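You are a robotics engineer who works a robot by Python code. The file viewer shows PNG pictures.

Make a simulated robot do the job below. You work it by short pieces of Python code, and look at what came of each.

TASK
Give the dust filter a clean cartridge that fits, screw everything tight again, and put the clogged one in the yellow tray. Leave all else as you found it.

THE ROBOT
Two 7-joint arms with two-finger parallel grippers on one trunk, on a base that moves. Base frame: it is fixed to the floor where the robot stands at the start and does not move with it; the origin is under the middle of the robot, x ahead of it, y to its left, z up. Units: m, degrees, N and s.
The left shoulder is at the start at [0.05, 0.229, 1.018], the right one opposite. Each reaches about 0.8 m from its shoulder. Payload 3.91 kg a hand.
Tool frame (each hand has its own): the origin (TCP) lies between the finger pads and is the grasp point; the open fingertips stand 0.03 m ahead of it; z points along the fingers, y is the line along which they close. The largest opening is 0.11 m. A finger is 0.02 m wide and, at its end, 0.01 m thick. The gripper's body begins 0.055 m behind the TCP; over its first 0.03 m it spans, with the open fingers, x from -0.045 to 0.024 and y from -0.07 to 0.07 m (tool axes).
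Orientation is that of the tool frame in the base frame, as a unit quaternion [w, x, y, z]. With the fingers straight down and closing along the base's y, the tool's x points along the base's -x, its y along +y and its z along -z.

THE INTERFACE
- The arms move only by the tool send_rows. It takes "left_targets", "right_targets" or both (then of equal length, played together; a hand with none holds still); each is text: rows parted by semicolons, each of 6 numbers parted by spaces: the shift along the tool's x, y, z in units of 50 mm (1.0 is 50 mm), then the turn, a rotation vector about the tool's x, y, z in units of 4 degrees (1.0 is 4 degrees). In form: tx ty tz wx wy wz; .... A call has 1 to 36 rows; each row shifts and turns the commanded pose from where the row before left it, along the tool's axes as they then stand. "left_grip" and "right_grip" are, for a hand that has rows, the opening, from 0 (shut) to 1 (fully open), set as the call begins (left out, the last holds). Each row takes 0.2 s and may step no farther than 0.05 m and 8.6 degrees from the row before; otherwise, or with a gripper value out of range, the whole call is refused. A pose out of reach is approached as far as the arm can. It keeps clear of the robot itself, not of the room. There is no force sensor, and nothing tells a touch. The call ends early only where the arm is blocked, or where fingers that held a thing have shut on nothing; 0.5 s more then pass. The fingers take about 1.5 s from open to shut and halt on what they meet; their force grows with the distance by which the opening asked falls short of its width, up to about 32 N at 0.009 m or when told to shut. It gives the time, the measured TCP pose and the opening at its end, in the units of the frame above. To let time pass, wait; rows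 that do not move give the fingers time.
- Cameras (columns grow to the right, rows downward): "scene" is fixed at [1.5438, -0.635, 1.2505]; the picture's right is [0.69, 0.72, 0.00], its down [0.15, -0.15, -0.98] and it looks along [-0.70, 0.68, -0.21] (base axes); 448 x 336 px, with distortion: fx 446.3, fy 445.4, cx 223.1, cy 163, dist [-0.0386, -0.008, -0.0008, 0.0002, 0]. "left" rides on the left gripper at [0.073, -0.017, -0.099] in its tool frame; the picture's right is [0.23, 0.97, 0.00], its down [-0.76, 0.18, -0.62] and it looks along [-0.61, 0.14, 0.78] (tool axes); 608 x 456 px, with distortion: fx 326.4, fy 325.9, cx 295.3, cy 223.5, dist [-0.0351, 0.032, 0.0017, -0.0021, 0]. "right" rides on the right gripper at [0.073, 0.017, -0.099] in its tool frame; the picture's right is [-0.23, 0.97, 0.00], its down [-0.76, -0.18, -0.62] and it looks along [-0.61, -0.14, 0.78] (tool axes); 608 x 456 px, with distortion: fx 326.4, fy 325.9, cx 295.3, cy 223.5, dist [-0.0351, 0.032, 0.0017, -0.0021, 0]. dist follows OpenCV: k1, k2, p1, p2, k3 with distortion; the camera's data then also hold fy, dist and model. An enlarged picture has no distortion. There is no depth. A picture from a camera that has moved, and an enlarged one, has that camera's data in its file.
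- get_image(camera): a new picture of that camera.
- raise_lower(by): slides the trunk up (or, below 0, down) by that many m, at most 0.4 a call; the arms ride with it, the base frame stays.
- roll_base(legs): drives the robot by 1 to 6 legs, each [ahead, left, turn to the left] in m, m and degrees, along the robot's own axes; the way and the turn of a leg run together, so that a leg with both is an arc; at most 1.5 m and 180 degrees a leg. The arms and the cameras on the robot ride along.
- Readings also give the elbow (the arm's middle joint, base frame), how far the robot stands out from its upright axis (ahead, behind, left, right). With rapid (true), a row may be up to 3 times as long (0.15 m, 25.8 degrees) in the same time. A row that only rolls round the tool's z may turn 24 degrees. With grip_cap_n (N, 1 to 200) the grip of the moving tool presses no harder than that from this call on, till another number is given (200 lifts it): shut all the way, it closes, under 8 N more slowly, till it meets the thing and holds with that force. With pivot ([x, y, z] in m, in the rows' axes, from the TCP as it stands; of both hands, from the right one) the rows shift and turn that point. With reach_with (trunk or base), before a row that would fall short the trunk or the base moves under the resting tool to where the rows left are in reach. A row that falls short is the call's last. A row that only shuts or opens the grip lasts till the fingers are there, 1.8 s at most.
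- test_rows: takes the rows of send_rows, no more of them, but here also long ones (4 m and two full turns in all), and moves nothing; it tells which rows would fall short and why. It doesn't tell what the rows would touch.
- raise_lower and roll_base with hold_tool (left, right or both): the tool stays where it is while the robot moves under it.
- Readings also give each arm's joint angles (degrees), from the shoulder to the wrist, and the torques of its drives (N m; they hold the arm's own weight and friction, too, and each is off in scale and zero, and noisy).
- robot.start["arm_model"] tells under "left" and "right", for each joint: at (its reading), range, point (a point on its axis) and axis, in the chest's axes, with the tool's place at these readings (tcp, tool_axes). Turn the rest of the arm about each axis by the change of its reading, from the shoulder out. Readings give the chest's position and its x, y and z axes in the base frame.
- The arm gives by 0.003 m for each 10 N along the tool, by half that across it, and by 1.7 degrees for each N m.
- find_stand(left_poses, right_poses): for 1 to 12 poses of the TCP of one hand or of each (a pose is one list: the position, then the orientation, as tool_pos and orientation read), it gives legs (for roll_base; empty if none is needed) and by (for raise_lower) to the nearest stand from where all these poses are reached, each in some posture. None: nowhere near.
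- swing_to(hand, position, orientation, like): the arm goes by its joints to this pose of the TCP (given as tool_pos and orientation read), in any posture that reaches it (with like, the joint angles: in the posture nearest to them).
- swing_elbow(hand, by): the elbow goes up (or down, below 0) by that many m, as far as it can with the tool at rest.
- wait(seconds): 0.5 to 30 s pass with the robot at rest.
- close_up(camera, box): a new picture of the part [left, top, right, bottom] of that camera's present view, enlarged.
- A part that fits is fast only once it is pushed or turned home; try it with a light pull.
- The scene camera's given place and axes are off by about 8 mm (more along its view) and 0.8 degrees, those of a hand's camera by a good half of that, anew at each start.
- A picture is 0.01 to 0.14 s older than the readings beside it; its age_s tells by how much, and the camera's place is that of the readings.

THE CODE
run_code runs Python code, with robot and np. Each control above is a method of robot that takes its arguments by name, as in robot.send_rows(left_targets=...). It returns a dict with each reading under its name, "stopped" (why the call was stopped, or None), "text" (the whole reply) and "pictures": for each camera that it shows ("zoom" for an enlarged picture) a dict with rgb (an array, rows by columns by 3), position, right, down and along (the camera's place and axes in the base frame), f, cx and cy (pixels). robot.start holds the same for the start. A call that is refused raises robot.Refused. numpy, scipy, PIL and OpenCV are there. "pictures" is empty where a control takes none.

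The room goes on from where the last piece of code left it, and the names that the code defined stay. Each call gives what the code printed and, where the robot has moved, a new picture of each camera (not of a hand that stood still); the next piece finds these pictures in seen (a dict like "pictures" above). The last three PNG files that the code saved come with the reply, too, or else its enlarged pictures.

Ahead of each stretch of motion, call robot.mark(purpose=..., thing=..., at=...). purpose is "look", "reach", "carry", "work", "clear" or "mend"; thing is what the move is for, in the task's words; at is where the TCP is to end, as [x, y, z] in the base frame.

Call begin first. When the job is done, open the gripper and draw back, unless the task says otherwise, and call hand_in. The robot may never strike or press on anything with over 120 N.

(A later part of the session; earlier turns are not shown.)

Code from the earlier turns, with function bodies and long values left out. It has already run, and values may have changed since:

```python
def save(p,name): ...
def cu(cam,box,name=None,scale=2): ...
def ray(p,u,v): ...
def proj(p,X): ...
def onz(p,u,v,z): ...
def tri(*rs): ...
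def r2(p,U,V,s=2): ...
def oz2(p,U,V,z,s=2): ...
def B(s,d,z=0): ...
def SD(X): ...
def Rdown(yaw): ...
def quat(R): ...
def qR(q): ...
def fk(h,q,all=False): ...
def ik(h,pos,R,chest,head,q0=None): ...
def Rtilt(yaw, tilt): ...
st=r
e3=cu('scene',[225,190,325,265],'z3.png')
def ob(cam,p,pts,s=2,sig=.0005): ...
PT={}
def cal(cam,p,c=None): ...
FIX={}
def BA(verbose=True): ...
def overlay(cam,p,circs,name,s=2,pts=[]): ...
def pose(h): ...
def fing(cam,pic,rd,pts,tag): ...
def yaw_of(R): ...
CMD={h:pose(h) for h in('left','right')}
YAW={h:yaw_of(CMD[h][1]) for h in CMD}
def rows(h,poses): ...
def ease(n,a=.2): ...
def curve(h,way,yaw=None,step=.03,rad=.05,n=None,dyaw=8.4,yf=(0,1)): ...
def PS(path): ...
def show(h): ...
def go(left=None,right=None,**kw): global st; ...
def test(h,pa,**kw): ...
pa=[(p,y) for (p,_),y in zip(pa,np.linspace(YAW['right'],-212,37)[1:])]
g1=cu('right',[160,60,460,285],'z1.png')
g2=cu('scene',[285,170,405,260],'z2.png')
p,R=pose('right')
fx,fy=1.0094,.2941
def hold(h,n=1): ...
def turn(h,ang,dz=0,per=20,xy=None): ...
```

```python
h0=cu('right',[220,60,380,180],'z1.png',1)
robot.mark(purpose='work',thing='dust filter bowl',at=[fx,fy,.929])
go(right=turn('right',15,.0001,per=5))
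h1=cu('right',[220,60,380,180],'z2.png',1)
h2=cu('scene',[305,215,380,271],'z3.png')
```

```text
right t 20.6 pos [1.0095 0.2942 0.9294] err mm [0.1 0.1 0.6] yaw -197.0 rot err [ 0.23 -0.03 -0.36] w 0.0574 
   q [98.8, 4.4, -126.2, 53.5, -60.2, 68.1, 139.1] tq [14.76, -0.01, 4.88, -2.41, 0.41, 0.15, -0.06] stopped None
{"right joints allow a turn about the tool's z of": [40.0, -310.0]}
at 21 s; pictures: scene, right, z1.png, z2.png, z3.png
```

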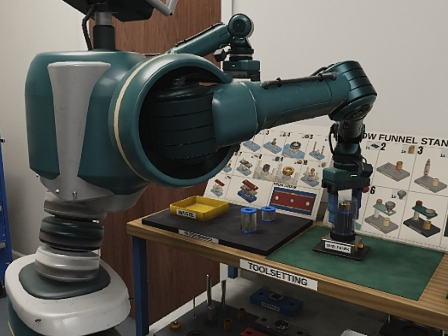

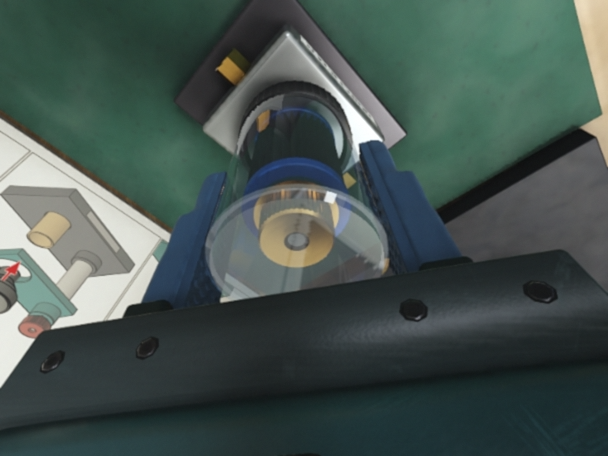

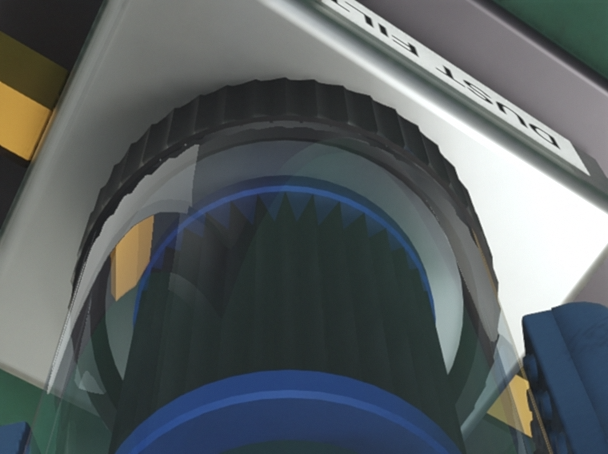

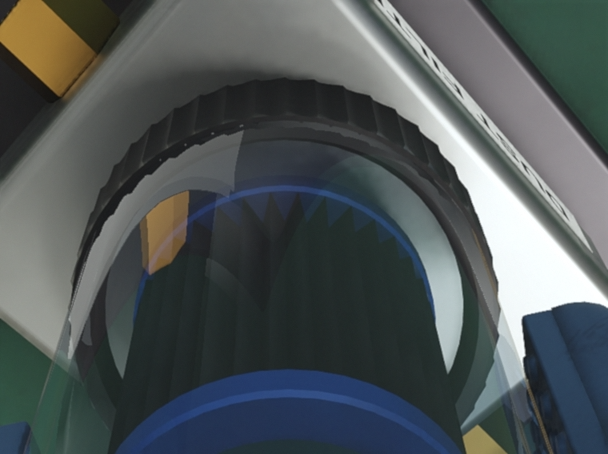

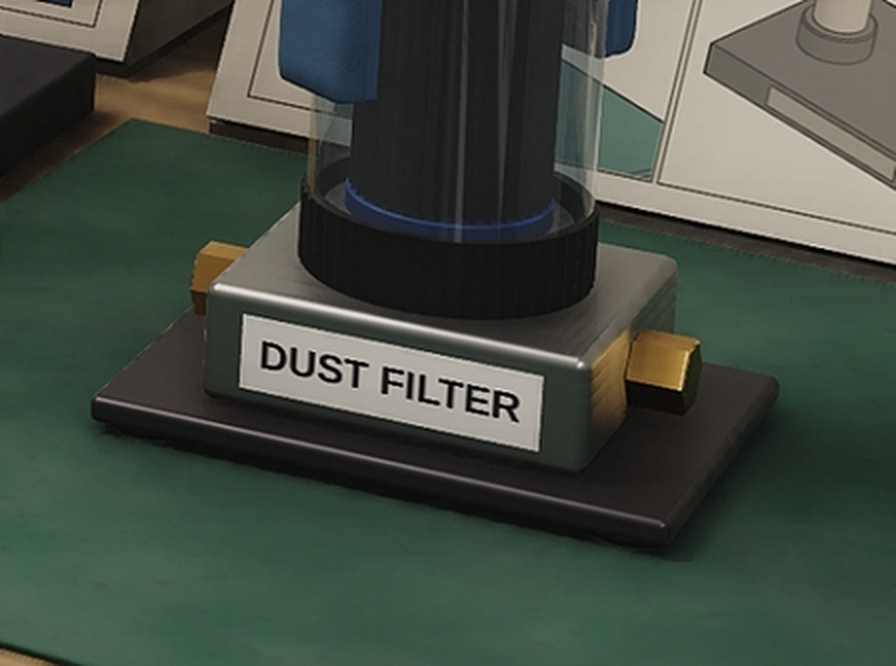

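```python
robot.mark(purpose='work',thing='dust filter bowl',at=[fx,fy,.9315])
go(right=turn('right',300,.0025,per=20))
h3=cu('right',[220,60,380,180],'z2.png',1)
h4=cu('scene',[305,215,380,271],'z3.png')
```

```text
right t 24.0 pos [1.0105 0.2933 0.9313] err mm [ 1.1 -0.8  0. ] yaw 103.0 rot err [-0.14 -0.18  0.07] w 0.0574 
   q [90.0, 8.5, -105.5, 53.2, -80.7, 77.8, -158.1] tq [18.05, 0.08, 5.98, -2.8, 0.16, 0.05, 0.08] stopped None
{"right joints allow a turn about the tool's z of": [340.0, -10.0]}
at 24 s; pictures: scene, right, z2.png, z3.png
```

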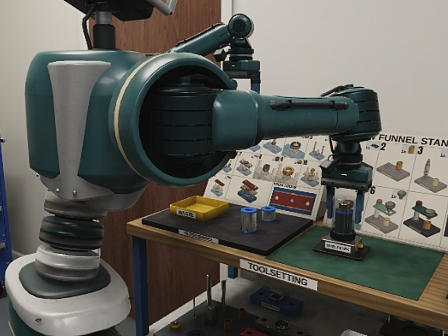

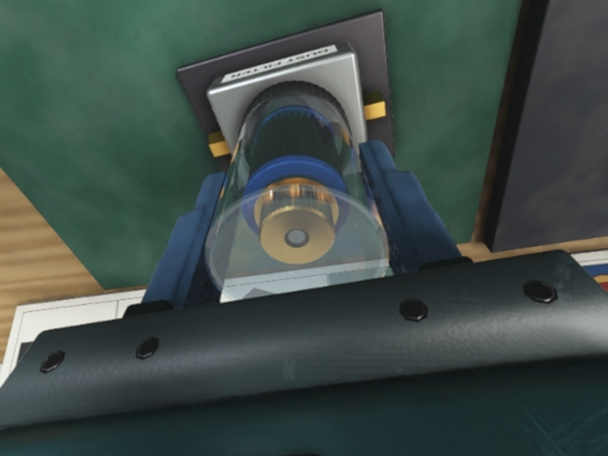

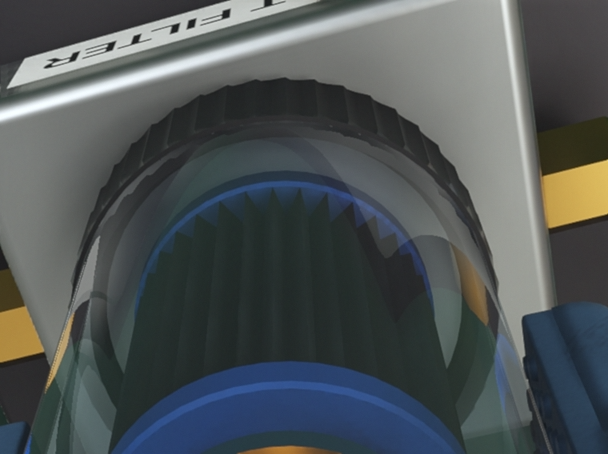

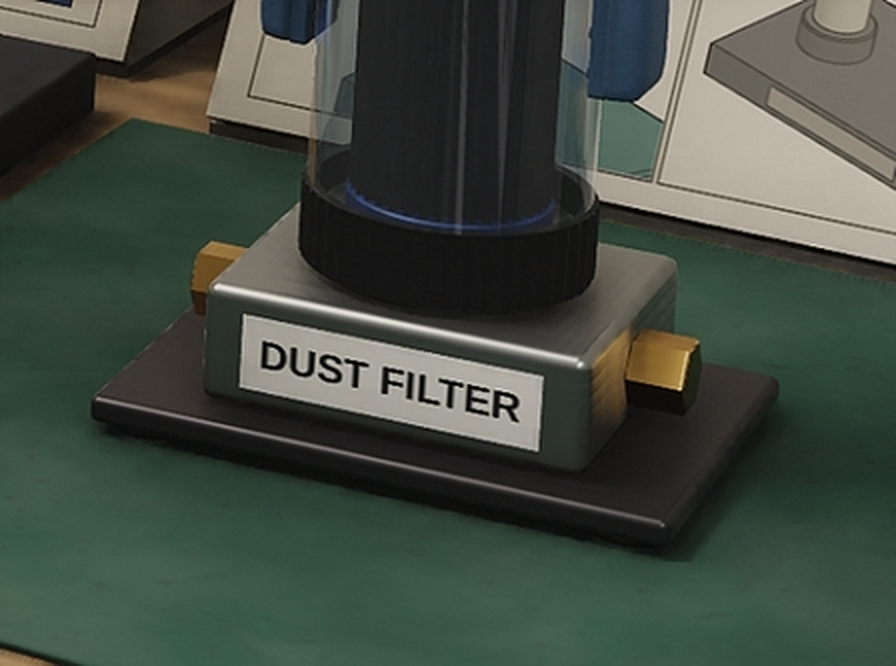

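```python
def dz(h,d,n=1):
    p=CMD[h][0];return [(p+[0,0,d*k/n],YAW[h]) for k in range(1,n+1)]
robot.mark(purpose='work',thing='dust filter bowl',at=[fx,fy,.934])
go(right=dz('right',.003,2))
h5=cu('scene',[305,215,380,271],'z3.png')
```

```text
right t 24.5 pos [1.0105 0.2933 0.9313] err mm [ 1.1 -0.8 -3. ] yaw 103.0 rot err [ 0.02 -0.16  0.07] w 0.0574 
   q [90.1, 8.7, -105.5, 53.6, -80.8, 77.8, -157.9] tq [21.85, 1.81, 6.72, -2.57, 0.15, 0.59, 0.24] stopped None
{"right joints allow a turn about the tool's z of": [340.0, -10.0]}
at 25 s; pictures: scene, z3.png
```

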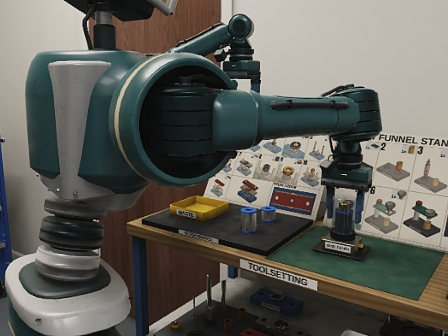

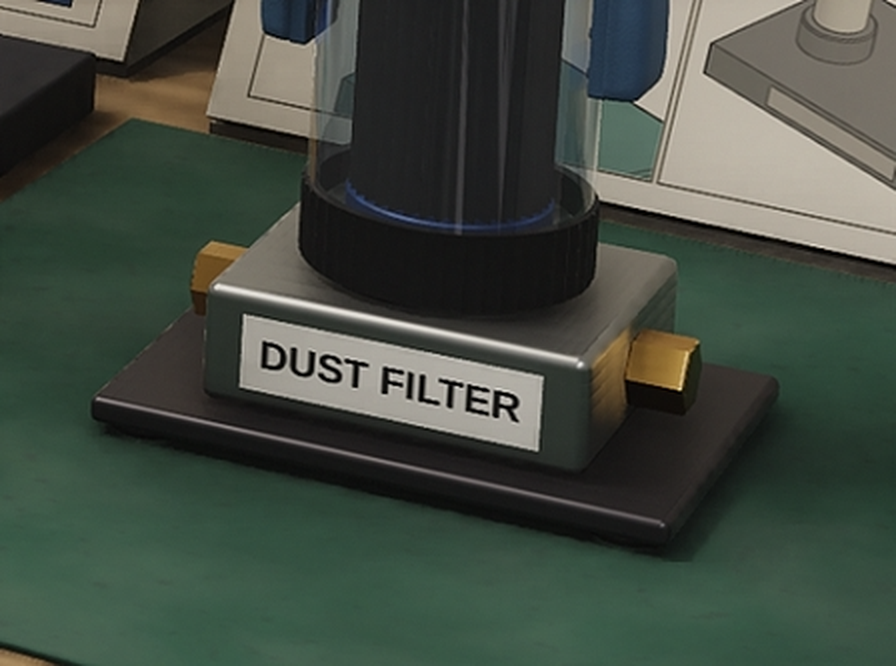

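```python
robot.mark(purpose='work',thing='dust filter bowl',at=[fx,fy,.936])
def regrip(h,ang,op,d=0,xy=None):
    p=CMD[h][0]+[0,0,d]
    if xy is not None:p[:2]=xy
    y=YAW[h];n=int(np.ceil(abs(ang)/23.5))
    pa=[(p,y)]*3+[(p,y+ang*k/n) for k in range(1,n+1)]
    return go(**{h:pa,h+'_grip':op})
regrip('right',-315,.68,-.003)
go(right=hold('right'),right_grip=0)
p=CMD['right'][0]+[0,0,.002];y=YAW['right']
pa=[(p+[0,0,.0024*k/16],y+315*k/16) for k in range(1,17)]
go(right=pa)
h6=cu('scene',[305,215,380,271],'z3.png')
```

```text
right t 28.3 pos [1.01   0.294  0.9316] err mm [ 0.6 -0.1  0.3] yaw -212.0 rot err [ 0.19 -0.17 -0.27] w 0.0744 
   q [99.4, 4.2, -127.3, 53.7, -59.0, 67.7, 153.6] tq [17.09, 1.51, 4.51, -3.94, 0.1, -0.02, 0.15] stopped None
{"right joints allow a turn about the tool's z of": [20.0, -330.0]}
right t 29.4 pos [1.0101 0.2939 0.9317] err mm [ 0.7 -0.2  0.4] yaw -212.0 rot err [ 0.19 -0.17 -0.27] w 0.0573 
   q [99.3, 4.2, -127.2, 53.6, -59.0, 67.8, 153.5] tq [16.91, 0.96, 4.28, -4.09, 0.08, 0.0, 0.18] stopped None
{"right joints allow a turn about the tool's z of": [20.0, -330.0]}
Traceback (most recent call last):
  File "code23", line 13, in <module>
    go(right=pa)
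    ~~^^^^^^^^^^
  File "code16", line 35, in go
    st=robot.send_rows(**a,**kw)
Refused: row 1 steps farther than a row can; nothing moved
at 29 s; pictures: scene, right
```

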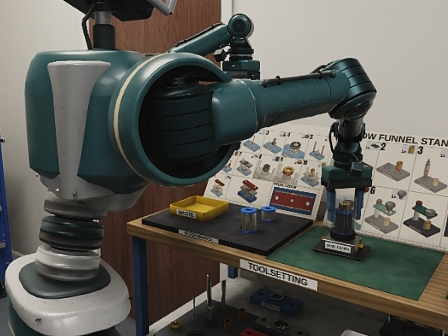

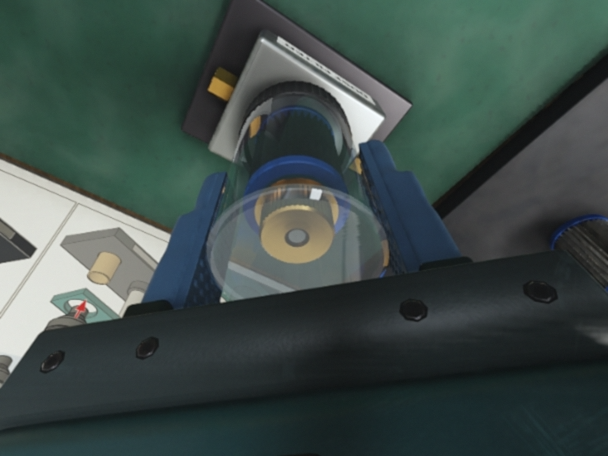

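```python
def screw(h,ang,rise,bias=0,per=20):
    p=CMD[h][0]+[0,0,bias];y=YAW[h];s=np.sign(ang)
    n=int(np.ceil((abs(ang)-8)/per));A=np.linspace(8*s,ang,n+1)
    return [(p+[0,0,rise*a/ang],y+a) for a in A]
go(right=screw('right',315,.0024,.002))
h6=cu('scene',[305,215,380,271],'z3.png')
```

```text
right t 33.3 pos [1.0108 0.2944 0.9337] err mm [ 1.4  0.3 -2. ] yaw 103.0 rot err [ 0.02 -0.16  0.07] w 0.0573 
   q [90.2, 8.7, -105.4, 53.7, -80.8, 77.9, -157.9] tq [19.55, 1.01, 6.59, -3.36, -0.2, 0.0, 0.09] stopped None
{"right joints allow a turn about the tool's z of": [340.0, -10.0]}
at 33 s; pictures: scene, right, z3.png
```

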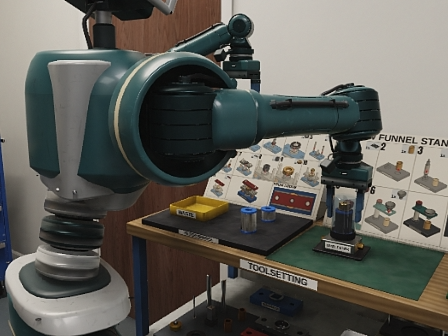

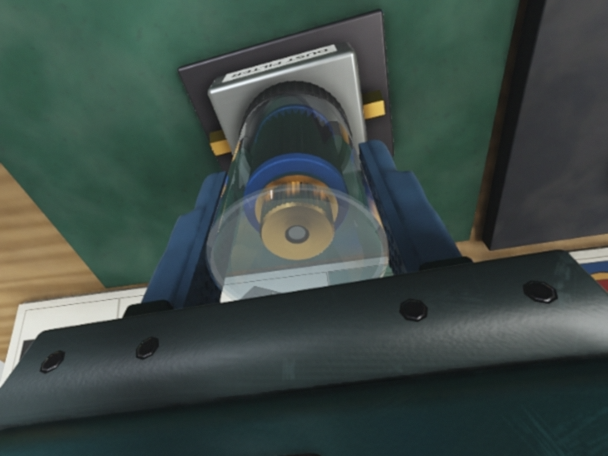

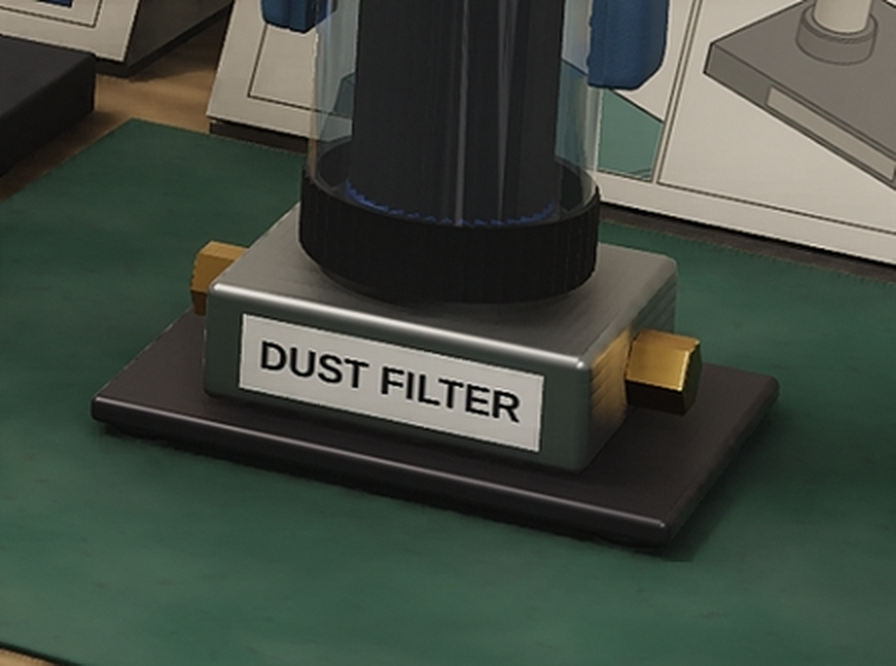

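```python
robot.mark(purpose='work',thing='dust filter bowl',at=[fx,fy,.938])
regrip('right',-315,.68,-.002,xy=[1.010,.2941])
go(right=hold('right'),right_grip=0)
go(right=screw('right',315,.0024,.002))
h7=cu('scene',[305,215,380,271],'z3.png')
```

```text
right t 37.2 pos [1.0106 0.2943 0.9341] err mm [0.6 0.2 0.4] yaw -212.0 rot err [ 0.22 -0.06 -0.27] w 0.0745 
   q [99.3, 4.6, -126.3, 54.0, -59.9, 68.1, 154.0] tq [17.33, 1.3, 4.41, -4.0, 0.05, -0.03, 0.16] stopped None
{"right joints allow a turn about the tool's z of": [20.0, -330.0]}
right t 38.2 pos [1.0106 0.2929 0.9338] err mm [ 0.6 -1.2  0.1] yaw -212.0 rot err [ 0.22 -0.06 -0.27] w 0.0573 
   q [99.3, 4.6, -126.3, 53.9, -59.9, 68.2, 153.9] tq [16.92, 0.77, 4.48, -3.91, 0.11, 0.01, 0.17] stopped None
{"right joints allow a turn about the tool's z of": [20.0, -330.0]}
right t 42.1 pos [1.0107 0.2922 0.9382] err mm [ 0.7 -1.9  0.1] yaw 103.0 rot err [0.32 0.04 0.07] w 0.0573 
   q [90.4, 9.1, -104.9, 54.4, -81.1, 78.0, -157.5] tq [16.71, 0.33, 5.18, -2.37, 0.23, 0.18, 0.12] stopped None
{"right joints allow a turn about the tool's z of": [340.0, -10.0]}
at 42 s; pictures: scene, right, z3.png
```

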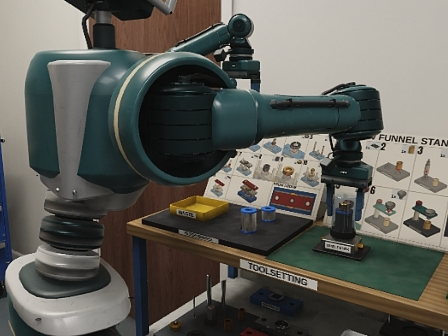

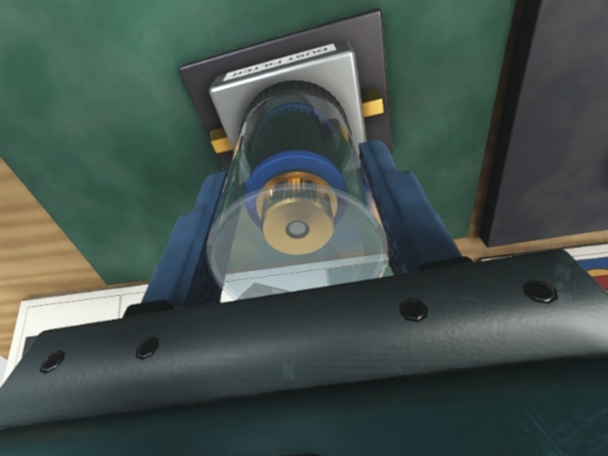

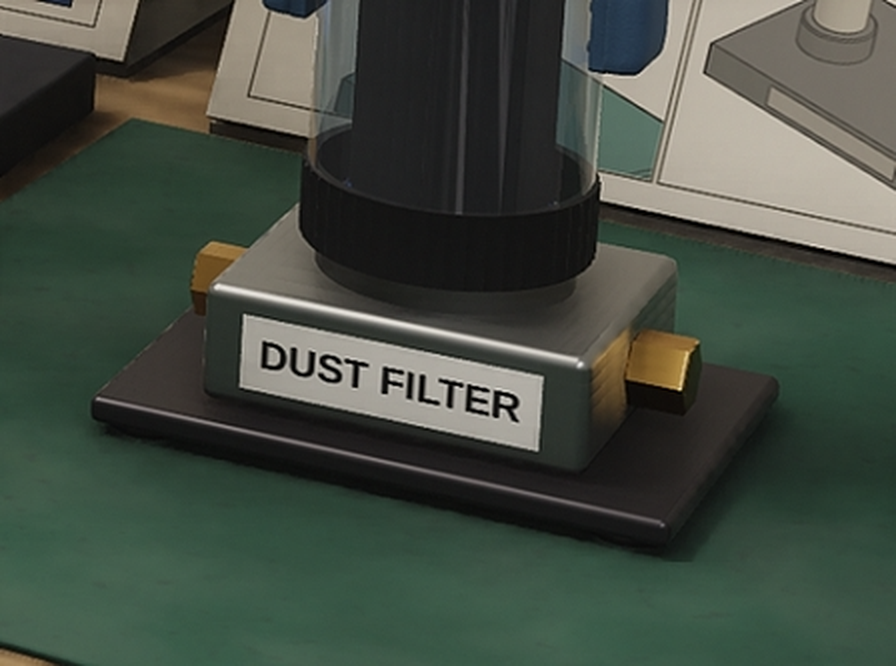

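```python
ch=np.array(st['chest position']);print(ch,st['chest axes'],st['robot x, y, heading'],st['stands out'])
for n,h,p,y in [('fL','left',[fx,fy,.92],81),('fL up','left',[fx,fy,1.01],81),('bowl spot','right',B(.73,.11,.895),100),('wait','right',B(.79,.06,1.03),100),('tall R','right',[.784,.198,.89],100),('tray R','right',B(.17,.16,.89),100)]:
    print(n,ik(h,p,Rdown(y),ch,81.3))
test('left',curve('left',[[fx,fy,1.03],[fx,fy,.92]],yaw=70))
```

```text
[ 0.8549 -0.2746  1.1879] [[0.1515, 0.9885, 0.0], [-0.9885, 0.1515, 0.0], [0.0, 0.0, 1.0]] [0.8536, -0.2741, 81.0] [0.632, 0.295, 0.486, 0.33]
fL (array([ 81.7, -23. , -90. ,  11.4,  85.2, -82.2,  34.4]), 3.9, array([ 0.3494, -0.0278,  1.1478]))
fL up (array([ 91.3, -23. , -89.7,  12. ,  90.5, -90.9,  34.7]), 0.7, array([ 0.3504, -0.0252,  1.1942]))
bowl spot (array([  80.3,   28.5,  -92.2,   60.4,  -94.1,   79.8, -166.3]), 0.0, array([ 0.7707, -0.183 ,  1.1395]))
wait (array([  91.9,   42.4,  -87. ,   72.1,  -90. ,   94.4, -168.9]), 0.0, array([ 0.8179, -0.2386,  1.1968]))
tall R (array([  80.4,  -15. ,  -98.9,   54.6,  -93.9,   79.5, -128.1]), 0.0, array([ 0.56  , -0.0908,  1.1361]))
tray R (array([  71.8,  -23. ,  -90. ,   53.3, -109.1,   64.8, -121.3]), 89.6, array([ 0.513 , -0.101 ,  1.1015]))
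17 left hand would fall short: row 9, 10, 11, 12, 13, 14 (row 9: the arm would meet the other arm; short by 0.006 m and 0.0 degrees; no clear posture reaches the last pose from here; it does with the base 0.071 m ahead and -0.071 to the left; with reach_with the robot looks for a place from which the rows are in reach)
at 42 s; pictures: scene
```

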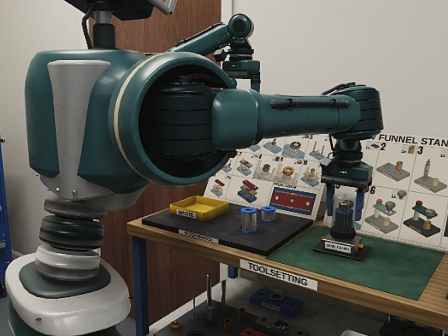

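```python
SPOT=B(.735,.11,.8955);print(SPOT)
robot.mark(purpose='carry',thing='dust filter bowl',at=SPOT.tolist())
go(right=dz('right',.006,2))
if abs(st['right_tool_pos'][2]-CMD['right'][0][2])<.002:
    p=CMD['right'][0]
    pa=curve('right',[[p[0],p[1],1.062],[SPOT[0],SPOT[1],1.062],SPOT+[0,0,.006]],yaw=-55,rad=.035,step=.025,yf=(.08,.98))
    pa+=[(SPOT+[0,0,.003],-55),(SPOT,-55)]
    go(right=pa)
i1=cu('scene',[300,180,420,290],'z1.png')
i2=cu('scene',[308,198,382,254],'z2.png')
```

```text
[1.1645 0.2742 0.8955]
right t 42.8 pos [1.0109 0.293  0.9436] err mm [ 0.9 -1.1 -0.5] yaw 103.0 rot err [ 0.34 -0.12 -0.02] w 0.0573 
   q [90.9, 9.2, -104.7, 54.4, -80.8, 78.6, -157.4] tq [17.43, 0.91, 5.51, -2.32, 0.22, 0.11, 0.15] stopped None
{"right joints allow a turn about the tool's z of": [340.0, -10.0]}
right t 48.2 pos [1.167  0.2744 0.8973] err mm [2.5 0.2 1.8] yaw -55 rot err [ 0.1  -0.05 -0.03] w 0.0573 
   q [92.2, 26.2, -116.6, 59.8, -74.7, 69.1, -13.3] tq [14.42, -0.08, 4.84, -2.84, 0.12, -0.17, 0.11] stopped None
{"right joints allow a turn about the tool's z of": [190.0, -160.0]}
at 48 s; pictures: scene, right, z1.png, z2.png
```

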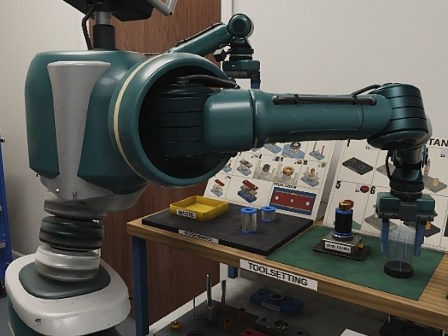

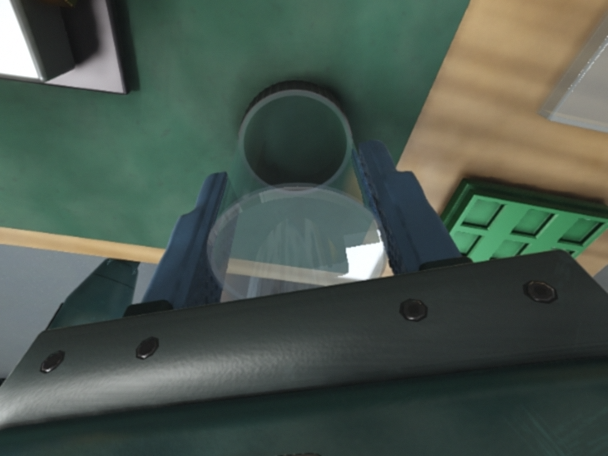

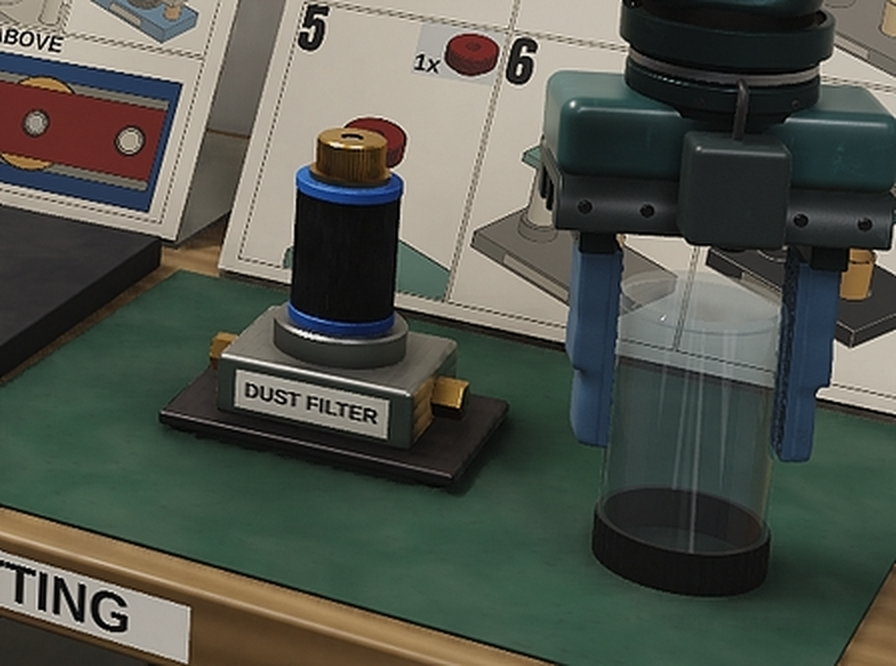

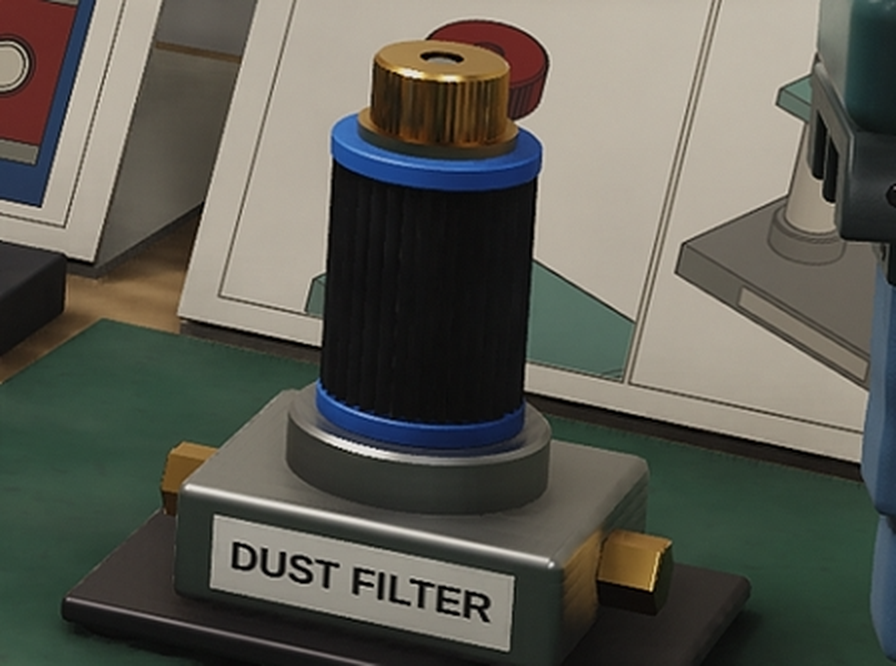

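```python
BOWL_CMD=CMD['right'][0].copy();BOWL_MEAS=pose('right')[0]
nx,ny=PT['nut'][:2]
cs=[(nx,ny,.9432,.0132),(nx,ny,.9295,.016),(nx,ny,.926,.0208),(nx,ny,.865,.0208),(nx,ny,.865,.026),(nx,ny,.854,.0265)]
overlay('scene',i2,cs,'z1.png')
tx,ty,tz=PT['tall']
overlay('scene',e3,[(tx,ty,tz,.0208),(tx,ty,tz-.061,.0208),(tx,ty,tz,.009)],'z2.png')
bowl_ref=cu('right',[190,60,410,310])
```

```text
at 48 s; pictures: z1.png, z2.png
```

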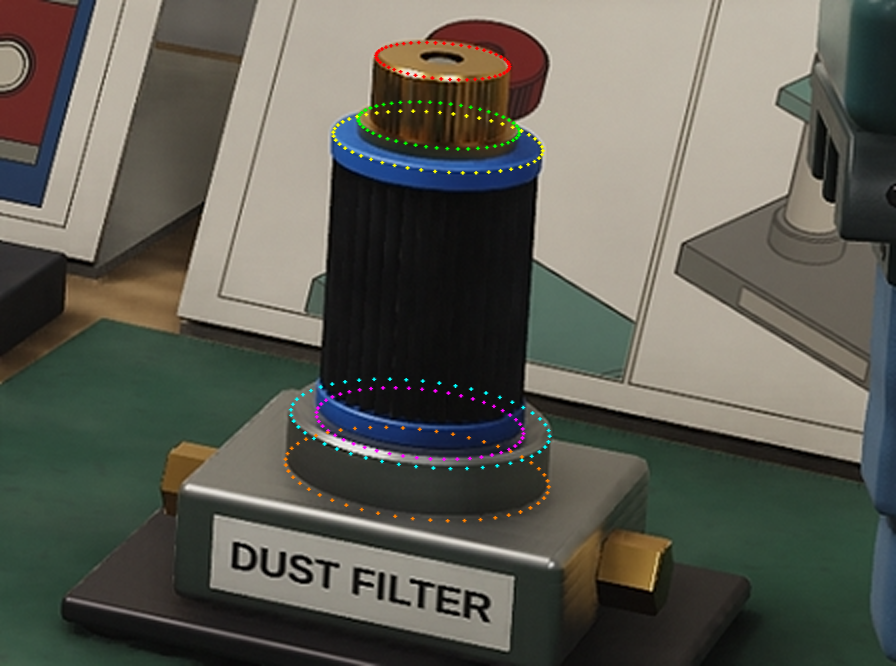

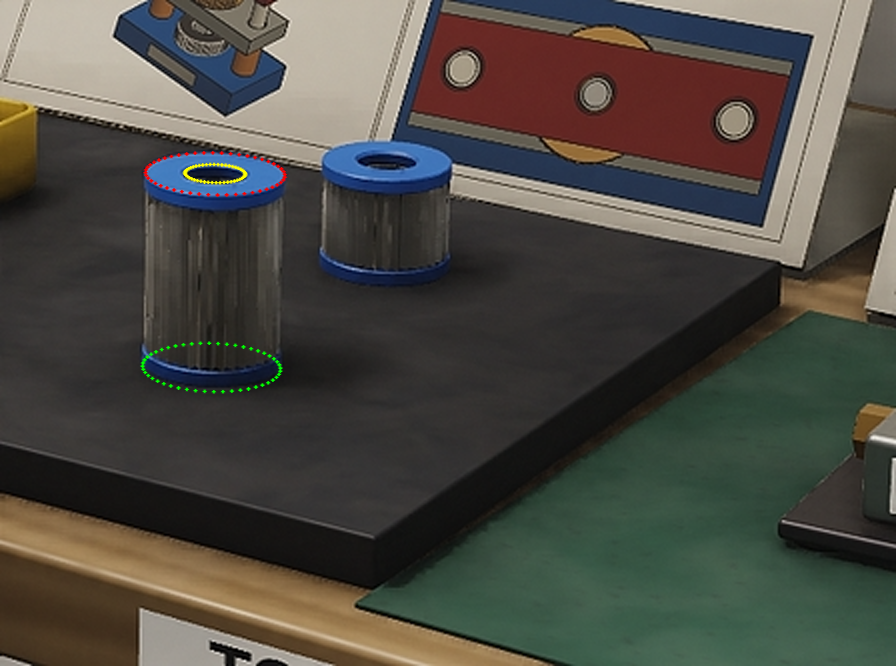

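```python
NUT=np.array([1.0090,.2945,.9615])
robot.mark(purpose='clear',thing='dust filter bowl',at=BOWL_CMD.tolist())
go(right=hold('right'),right_grip=.68)
robot.mark(purpose='reach',thing='cartridge nut',at=NUT.tolist())
p=CMD['right'][0]
pa=curve('right',[[p[0],p[1],1.0],[NUT[0],NUT[1],1.0],NUT],yaw=-214,rad=.04,step=.025)
go(right=pa)
j1=cu('right',[190,80,410,245],'z1.png')
j2=cu('scene',[305,175,385,235],'z2.png')
```

```text
right t 48.8 pos [1.1666 0.2738 0.8951] err mm [ 2.1 -0.4 -0.4] yaw -55 rot err [ 0.1  -0.05 -0.03] w 0.0743 
   q [92.0, 26.1, -116.6, 59.7, -74.8, 68.9, -13.4] tq [16.92, 1.03, 5.29, -2.61, 0.05, -0.08, 0.17] stopped None
{"right joints allow a turn about the tool's z of": [190.0, -160.0]}
right t 53.6 pos [1.0089 0.2936 0.9626] err mm [-0.1 -0.9  1.1] yaw -214.0 rot err [ 0.12 -0.4   0.17] w 0.0743 
   q [103.0, 4.1, -127.6, 54.6, -56.8, 69.9, 155.3] tq [17.22, 1.66, 4.34, -4.12, 0.04, -0.03, 0.11] stopped None
{"right joints allow a turn about the tool's z of": [20.0, -330.0]}
at 54 s; pictures: scene, right, z1.png, z2.png
```

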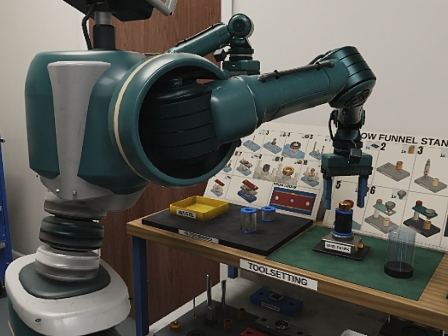

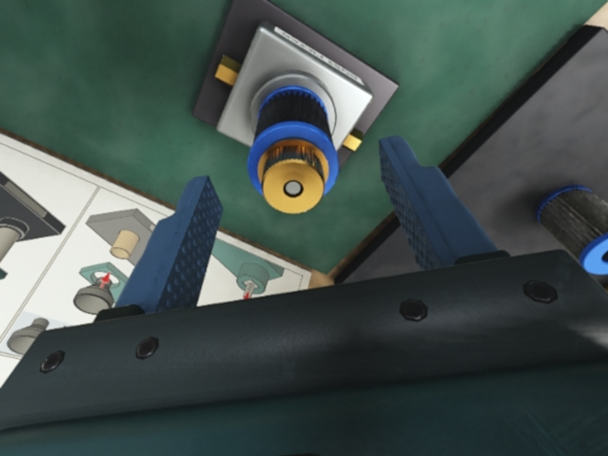

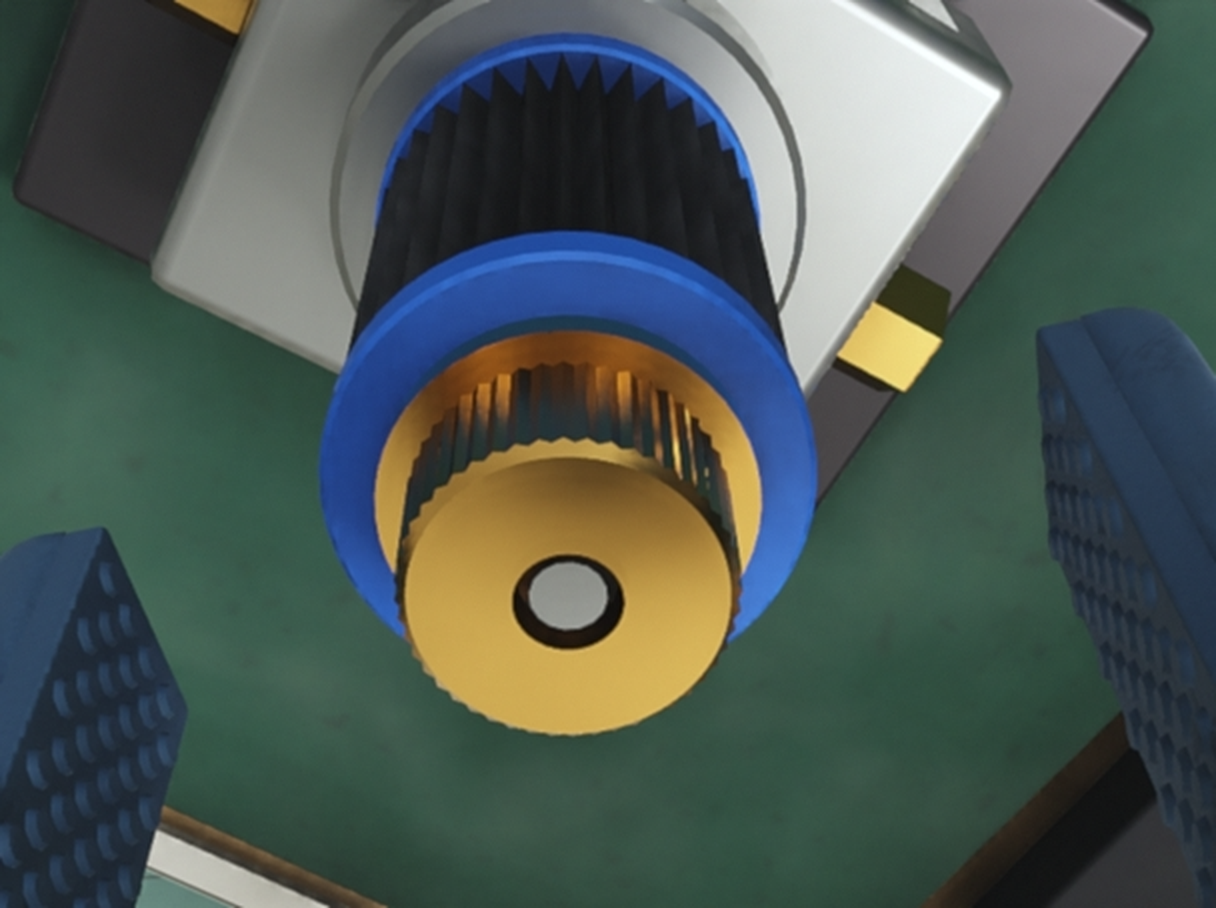

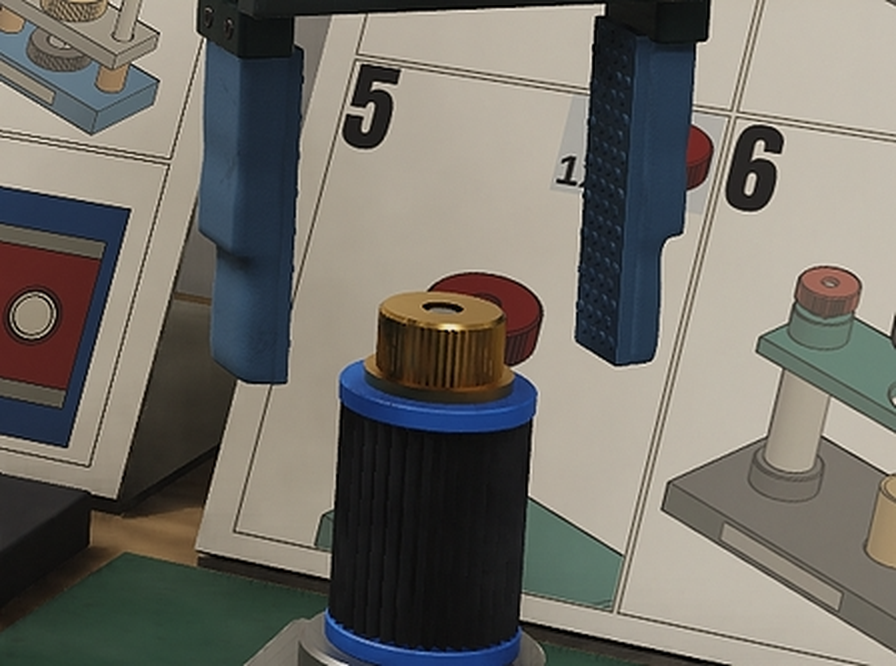

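```python
p,R=pose('right');w=st['right_width']/2
T=[p+R@np.array([x,y,.03]) for x,y in[(.01,-w),(-.01,-w),(.01,w),(-.01,w),(0,0)]]
print((proj(cal('scene',j2),np.array(T+[PT['nut']]))+.5)*2-.5)
print((proj(cal('right',j1),np.array(T+[PT['nut']]))+.5)*2-.5)
X,e=tri(r2(cal('right',j1),569,601),r2(cal('scene',j2),442,308));print(X,e,R.T@(X-p))
print(j1['position'],p+R@np.array([.073,.017,-.099]))
j3=cu('scene',[318,185,372,225],'z2.png',3);print(j3['f'])
print((proj(cal('scene',j3),np.array(T+[PT['nut']]))+.5)*3-.5)
```

```text
[[617.4265 361.2805]
 [575.1018 335.0118]
 [296.2728 378.7314]
 [259.2167 351.8438]
 [437.7561 356.5472]
 [443.0528 310.0563]]
[[  94.746   498.0318]
 [ 184.3728  696.3285]
 [1031.9142  296.4243]
 [1048.1589  524.9419]
 [ 575.8557  511.6111]
 [ 570.0284  580.7403]]
[1.0083 0.2954 0.9431] [0.0, 0.0] [-0.0016 -0.001   0.0195]
[1.0575 0.2396 1.0603] [1.0594 0.2386 1.0618]
3665.3
[[1055.5331  564.4302]
 [ 960.515   505.4576]
 [ 334.5502  603.6071]
 [ 251.36    543.2449]
 [ 652.1771  553.8041]
 [ 664.068   449.433 ]]
at 54 s; pictures: z2.png
```

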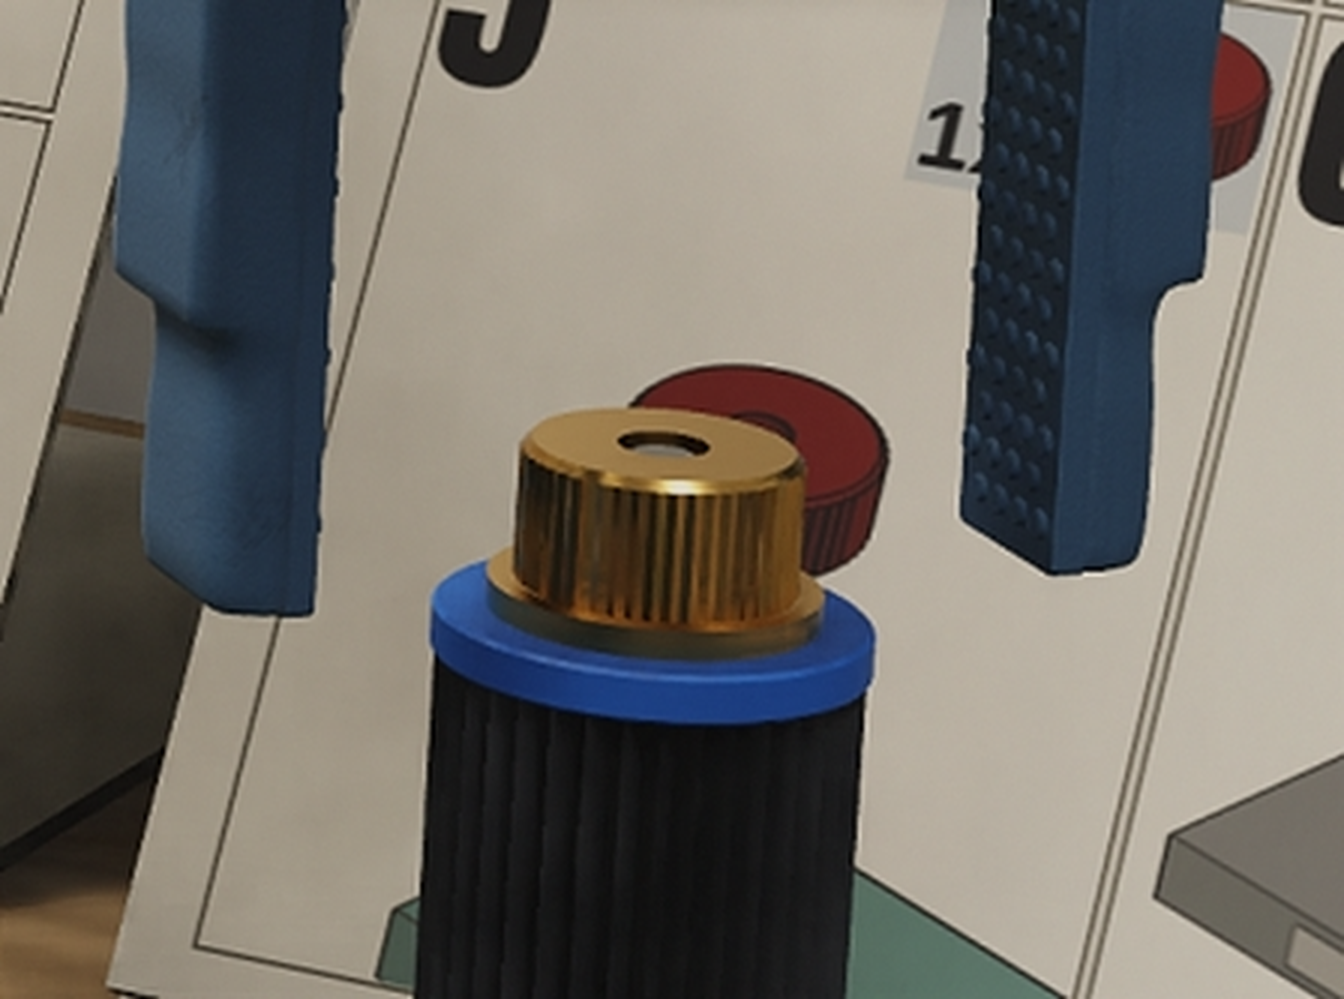

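```python
MNT={}
for h in('left','right'):
    for k in range(2):
        r=robot.get_image(camera=h);pc=r['pictures'][h]
        p=np.array(r[h+'_tool_pos']);R=qR(r[h+'_orientation'])
        print(h,p,R.T@(pc['position']-p),R.T@pc['right'],R.T@pc['down'],R.T@pc['along'],r[h+'_width'])
    MNT[h]=dict(position=R.T@(pc['position']-p),right=R.T@pc['right'],down=R.T@pc['down'],along=R.T@pc['along'])
k1=cu('right',[170,160,270,235],'z1.png');k2=cu('right',[340,120,440,195],'z2.png')
```

```text
Traceback (most recent call last):
  File "code31", line 6, in <module>
    p=np.array(r[h+'_tool_pos']);R=qR(r[h+'_orientation'])
               ~^^^^^^^^^^^^^^^
KeyError: 'left_tool_pos'
at 54 s; pictures: none, as the robot has not moved
```

```python
def mount(h):
    s=1 if h=='right' else -1;a=np.radians(13.0)*s;t=np.radians(38.53)
    u=np.array([np.cos(a),np.sin(a),0]);z=np.array([0,0,1.])
    return dict(position=.075*u-.099*z,right=np.cross(z,u),down=-np.cos(t)*u-np.sin(t)*z,along=-np.sin(t)*u+np.cos(t)*z)
print(mount('right'),mount('left'))
def intool(h,p):
    q=dict(p);q.update(mount(h));return q
k1=cu('right',[170,160,270,235],'z1.png');k2=cu('right',[340,120,440,195],'z2.png')
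```

```text
{'position': array([ 0.0731,  0.0169, -0.099 ]), 'right': array([-0.225 ,  0.9744,  0.    ]), 'down': array([-0.7622, -0.176 , -0.6229]), 'along': array([-0.607 , -0.1401,  0.7823])} {'position': array([ 0.0731, -0.0169, -0.099 ]), 'right': array([ 0.225 ,  0.9744, -0.    ]), 'down': array([-0.7622,  0.176 , -0.6229]), 'along': array([-0.607 ,  0.1401,  0.7823])}
at 54 s; pictures: z1.png, z2.png
```

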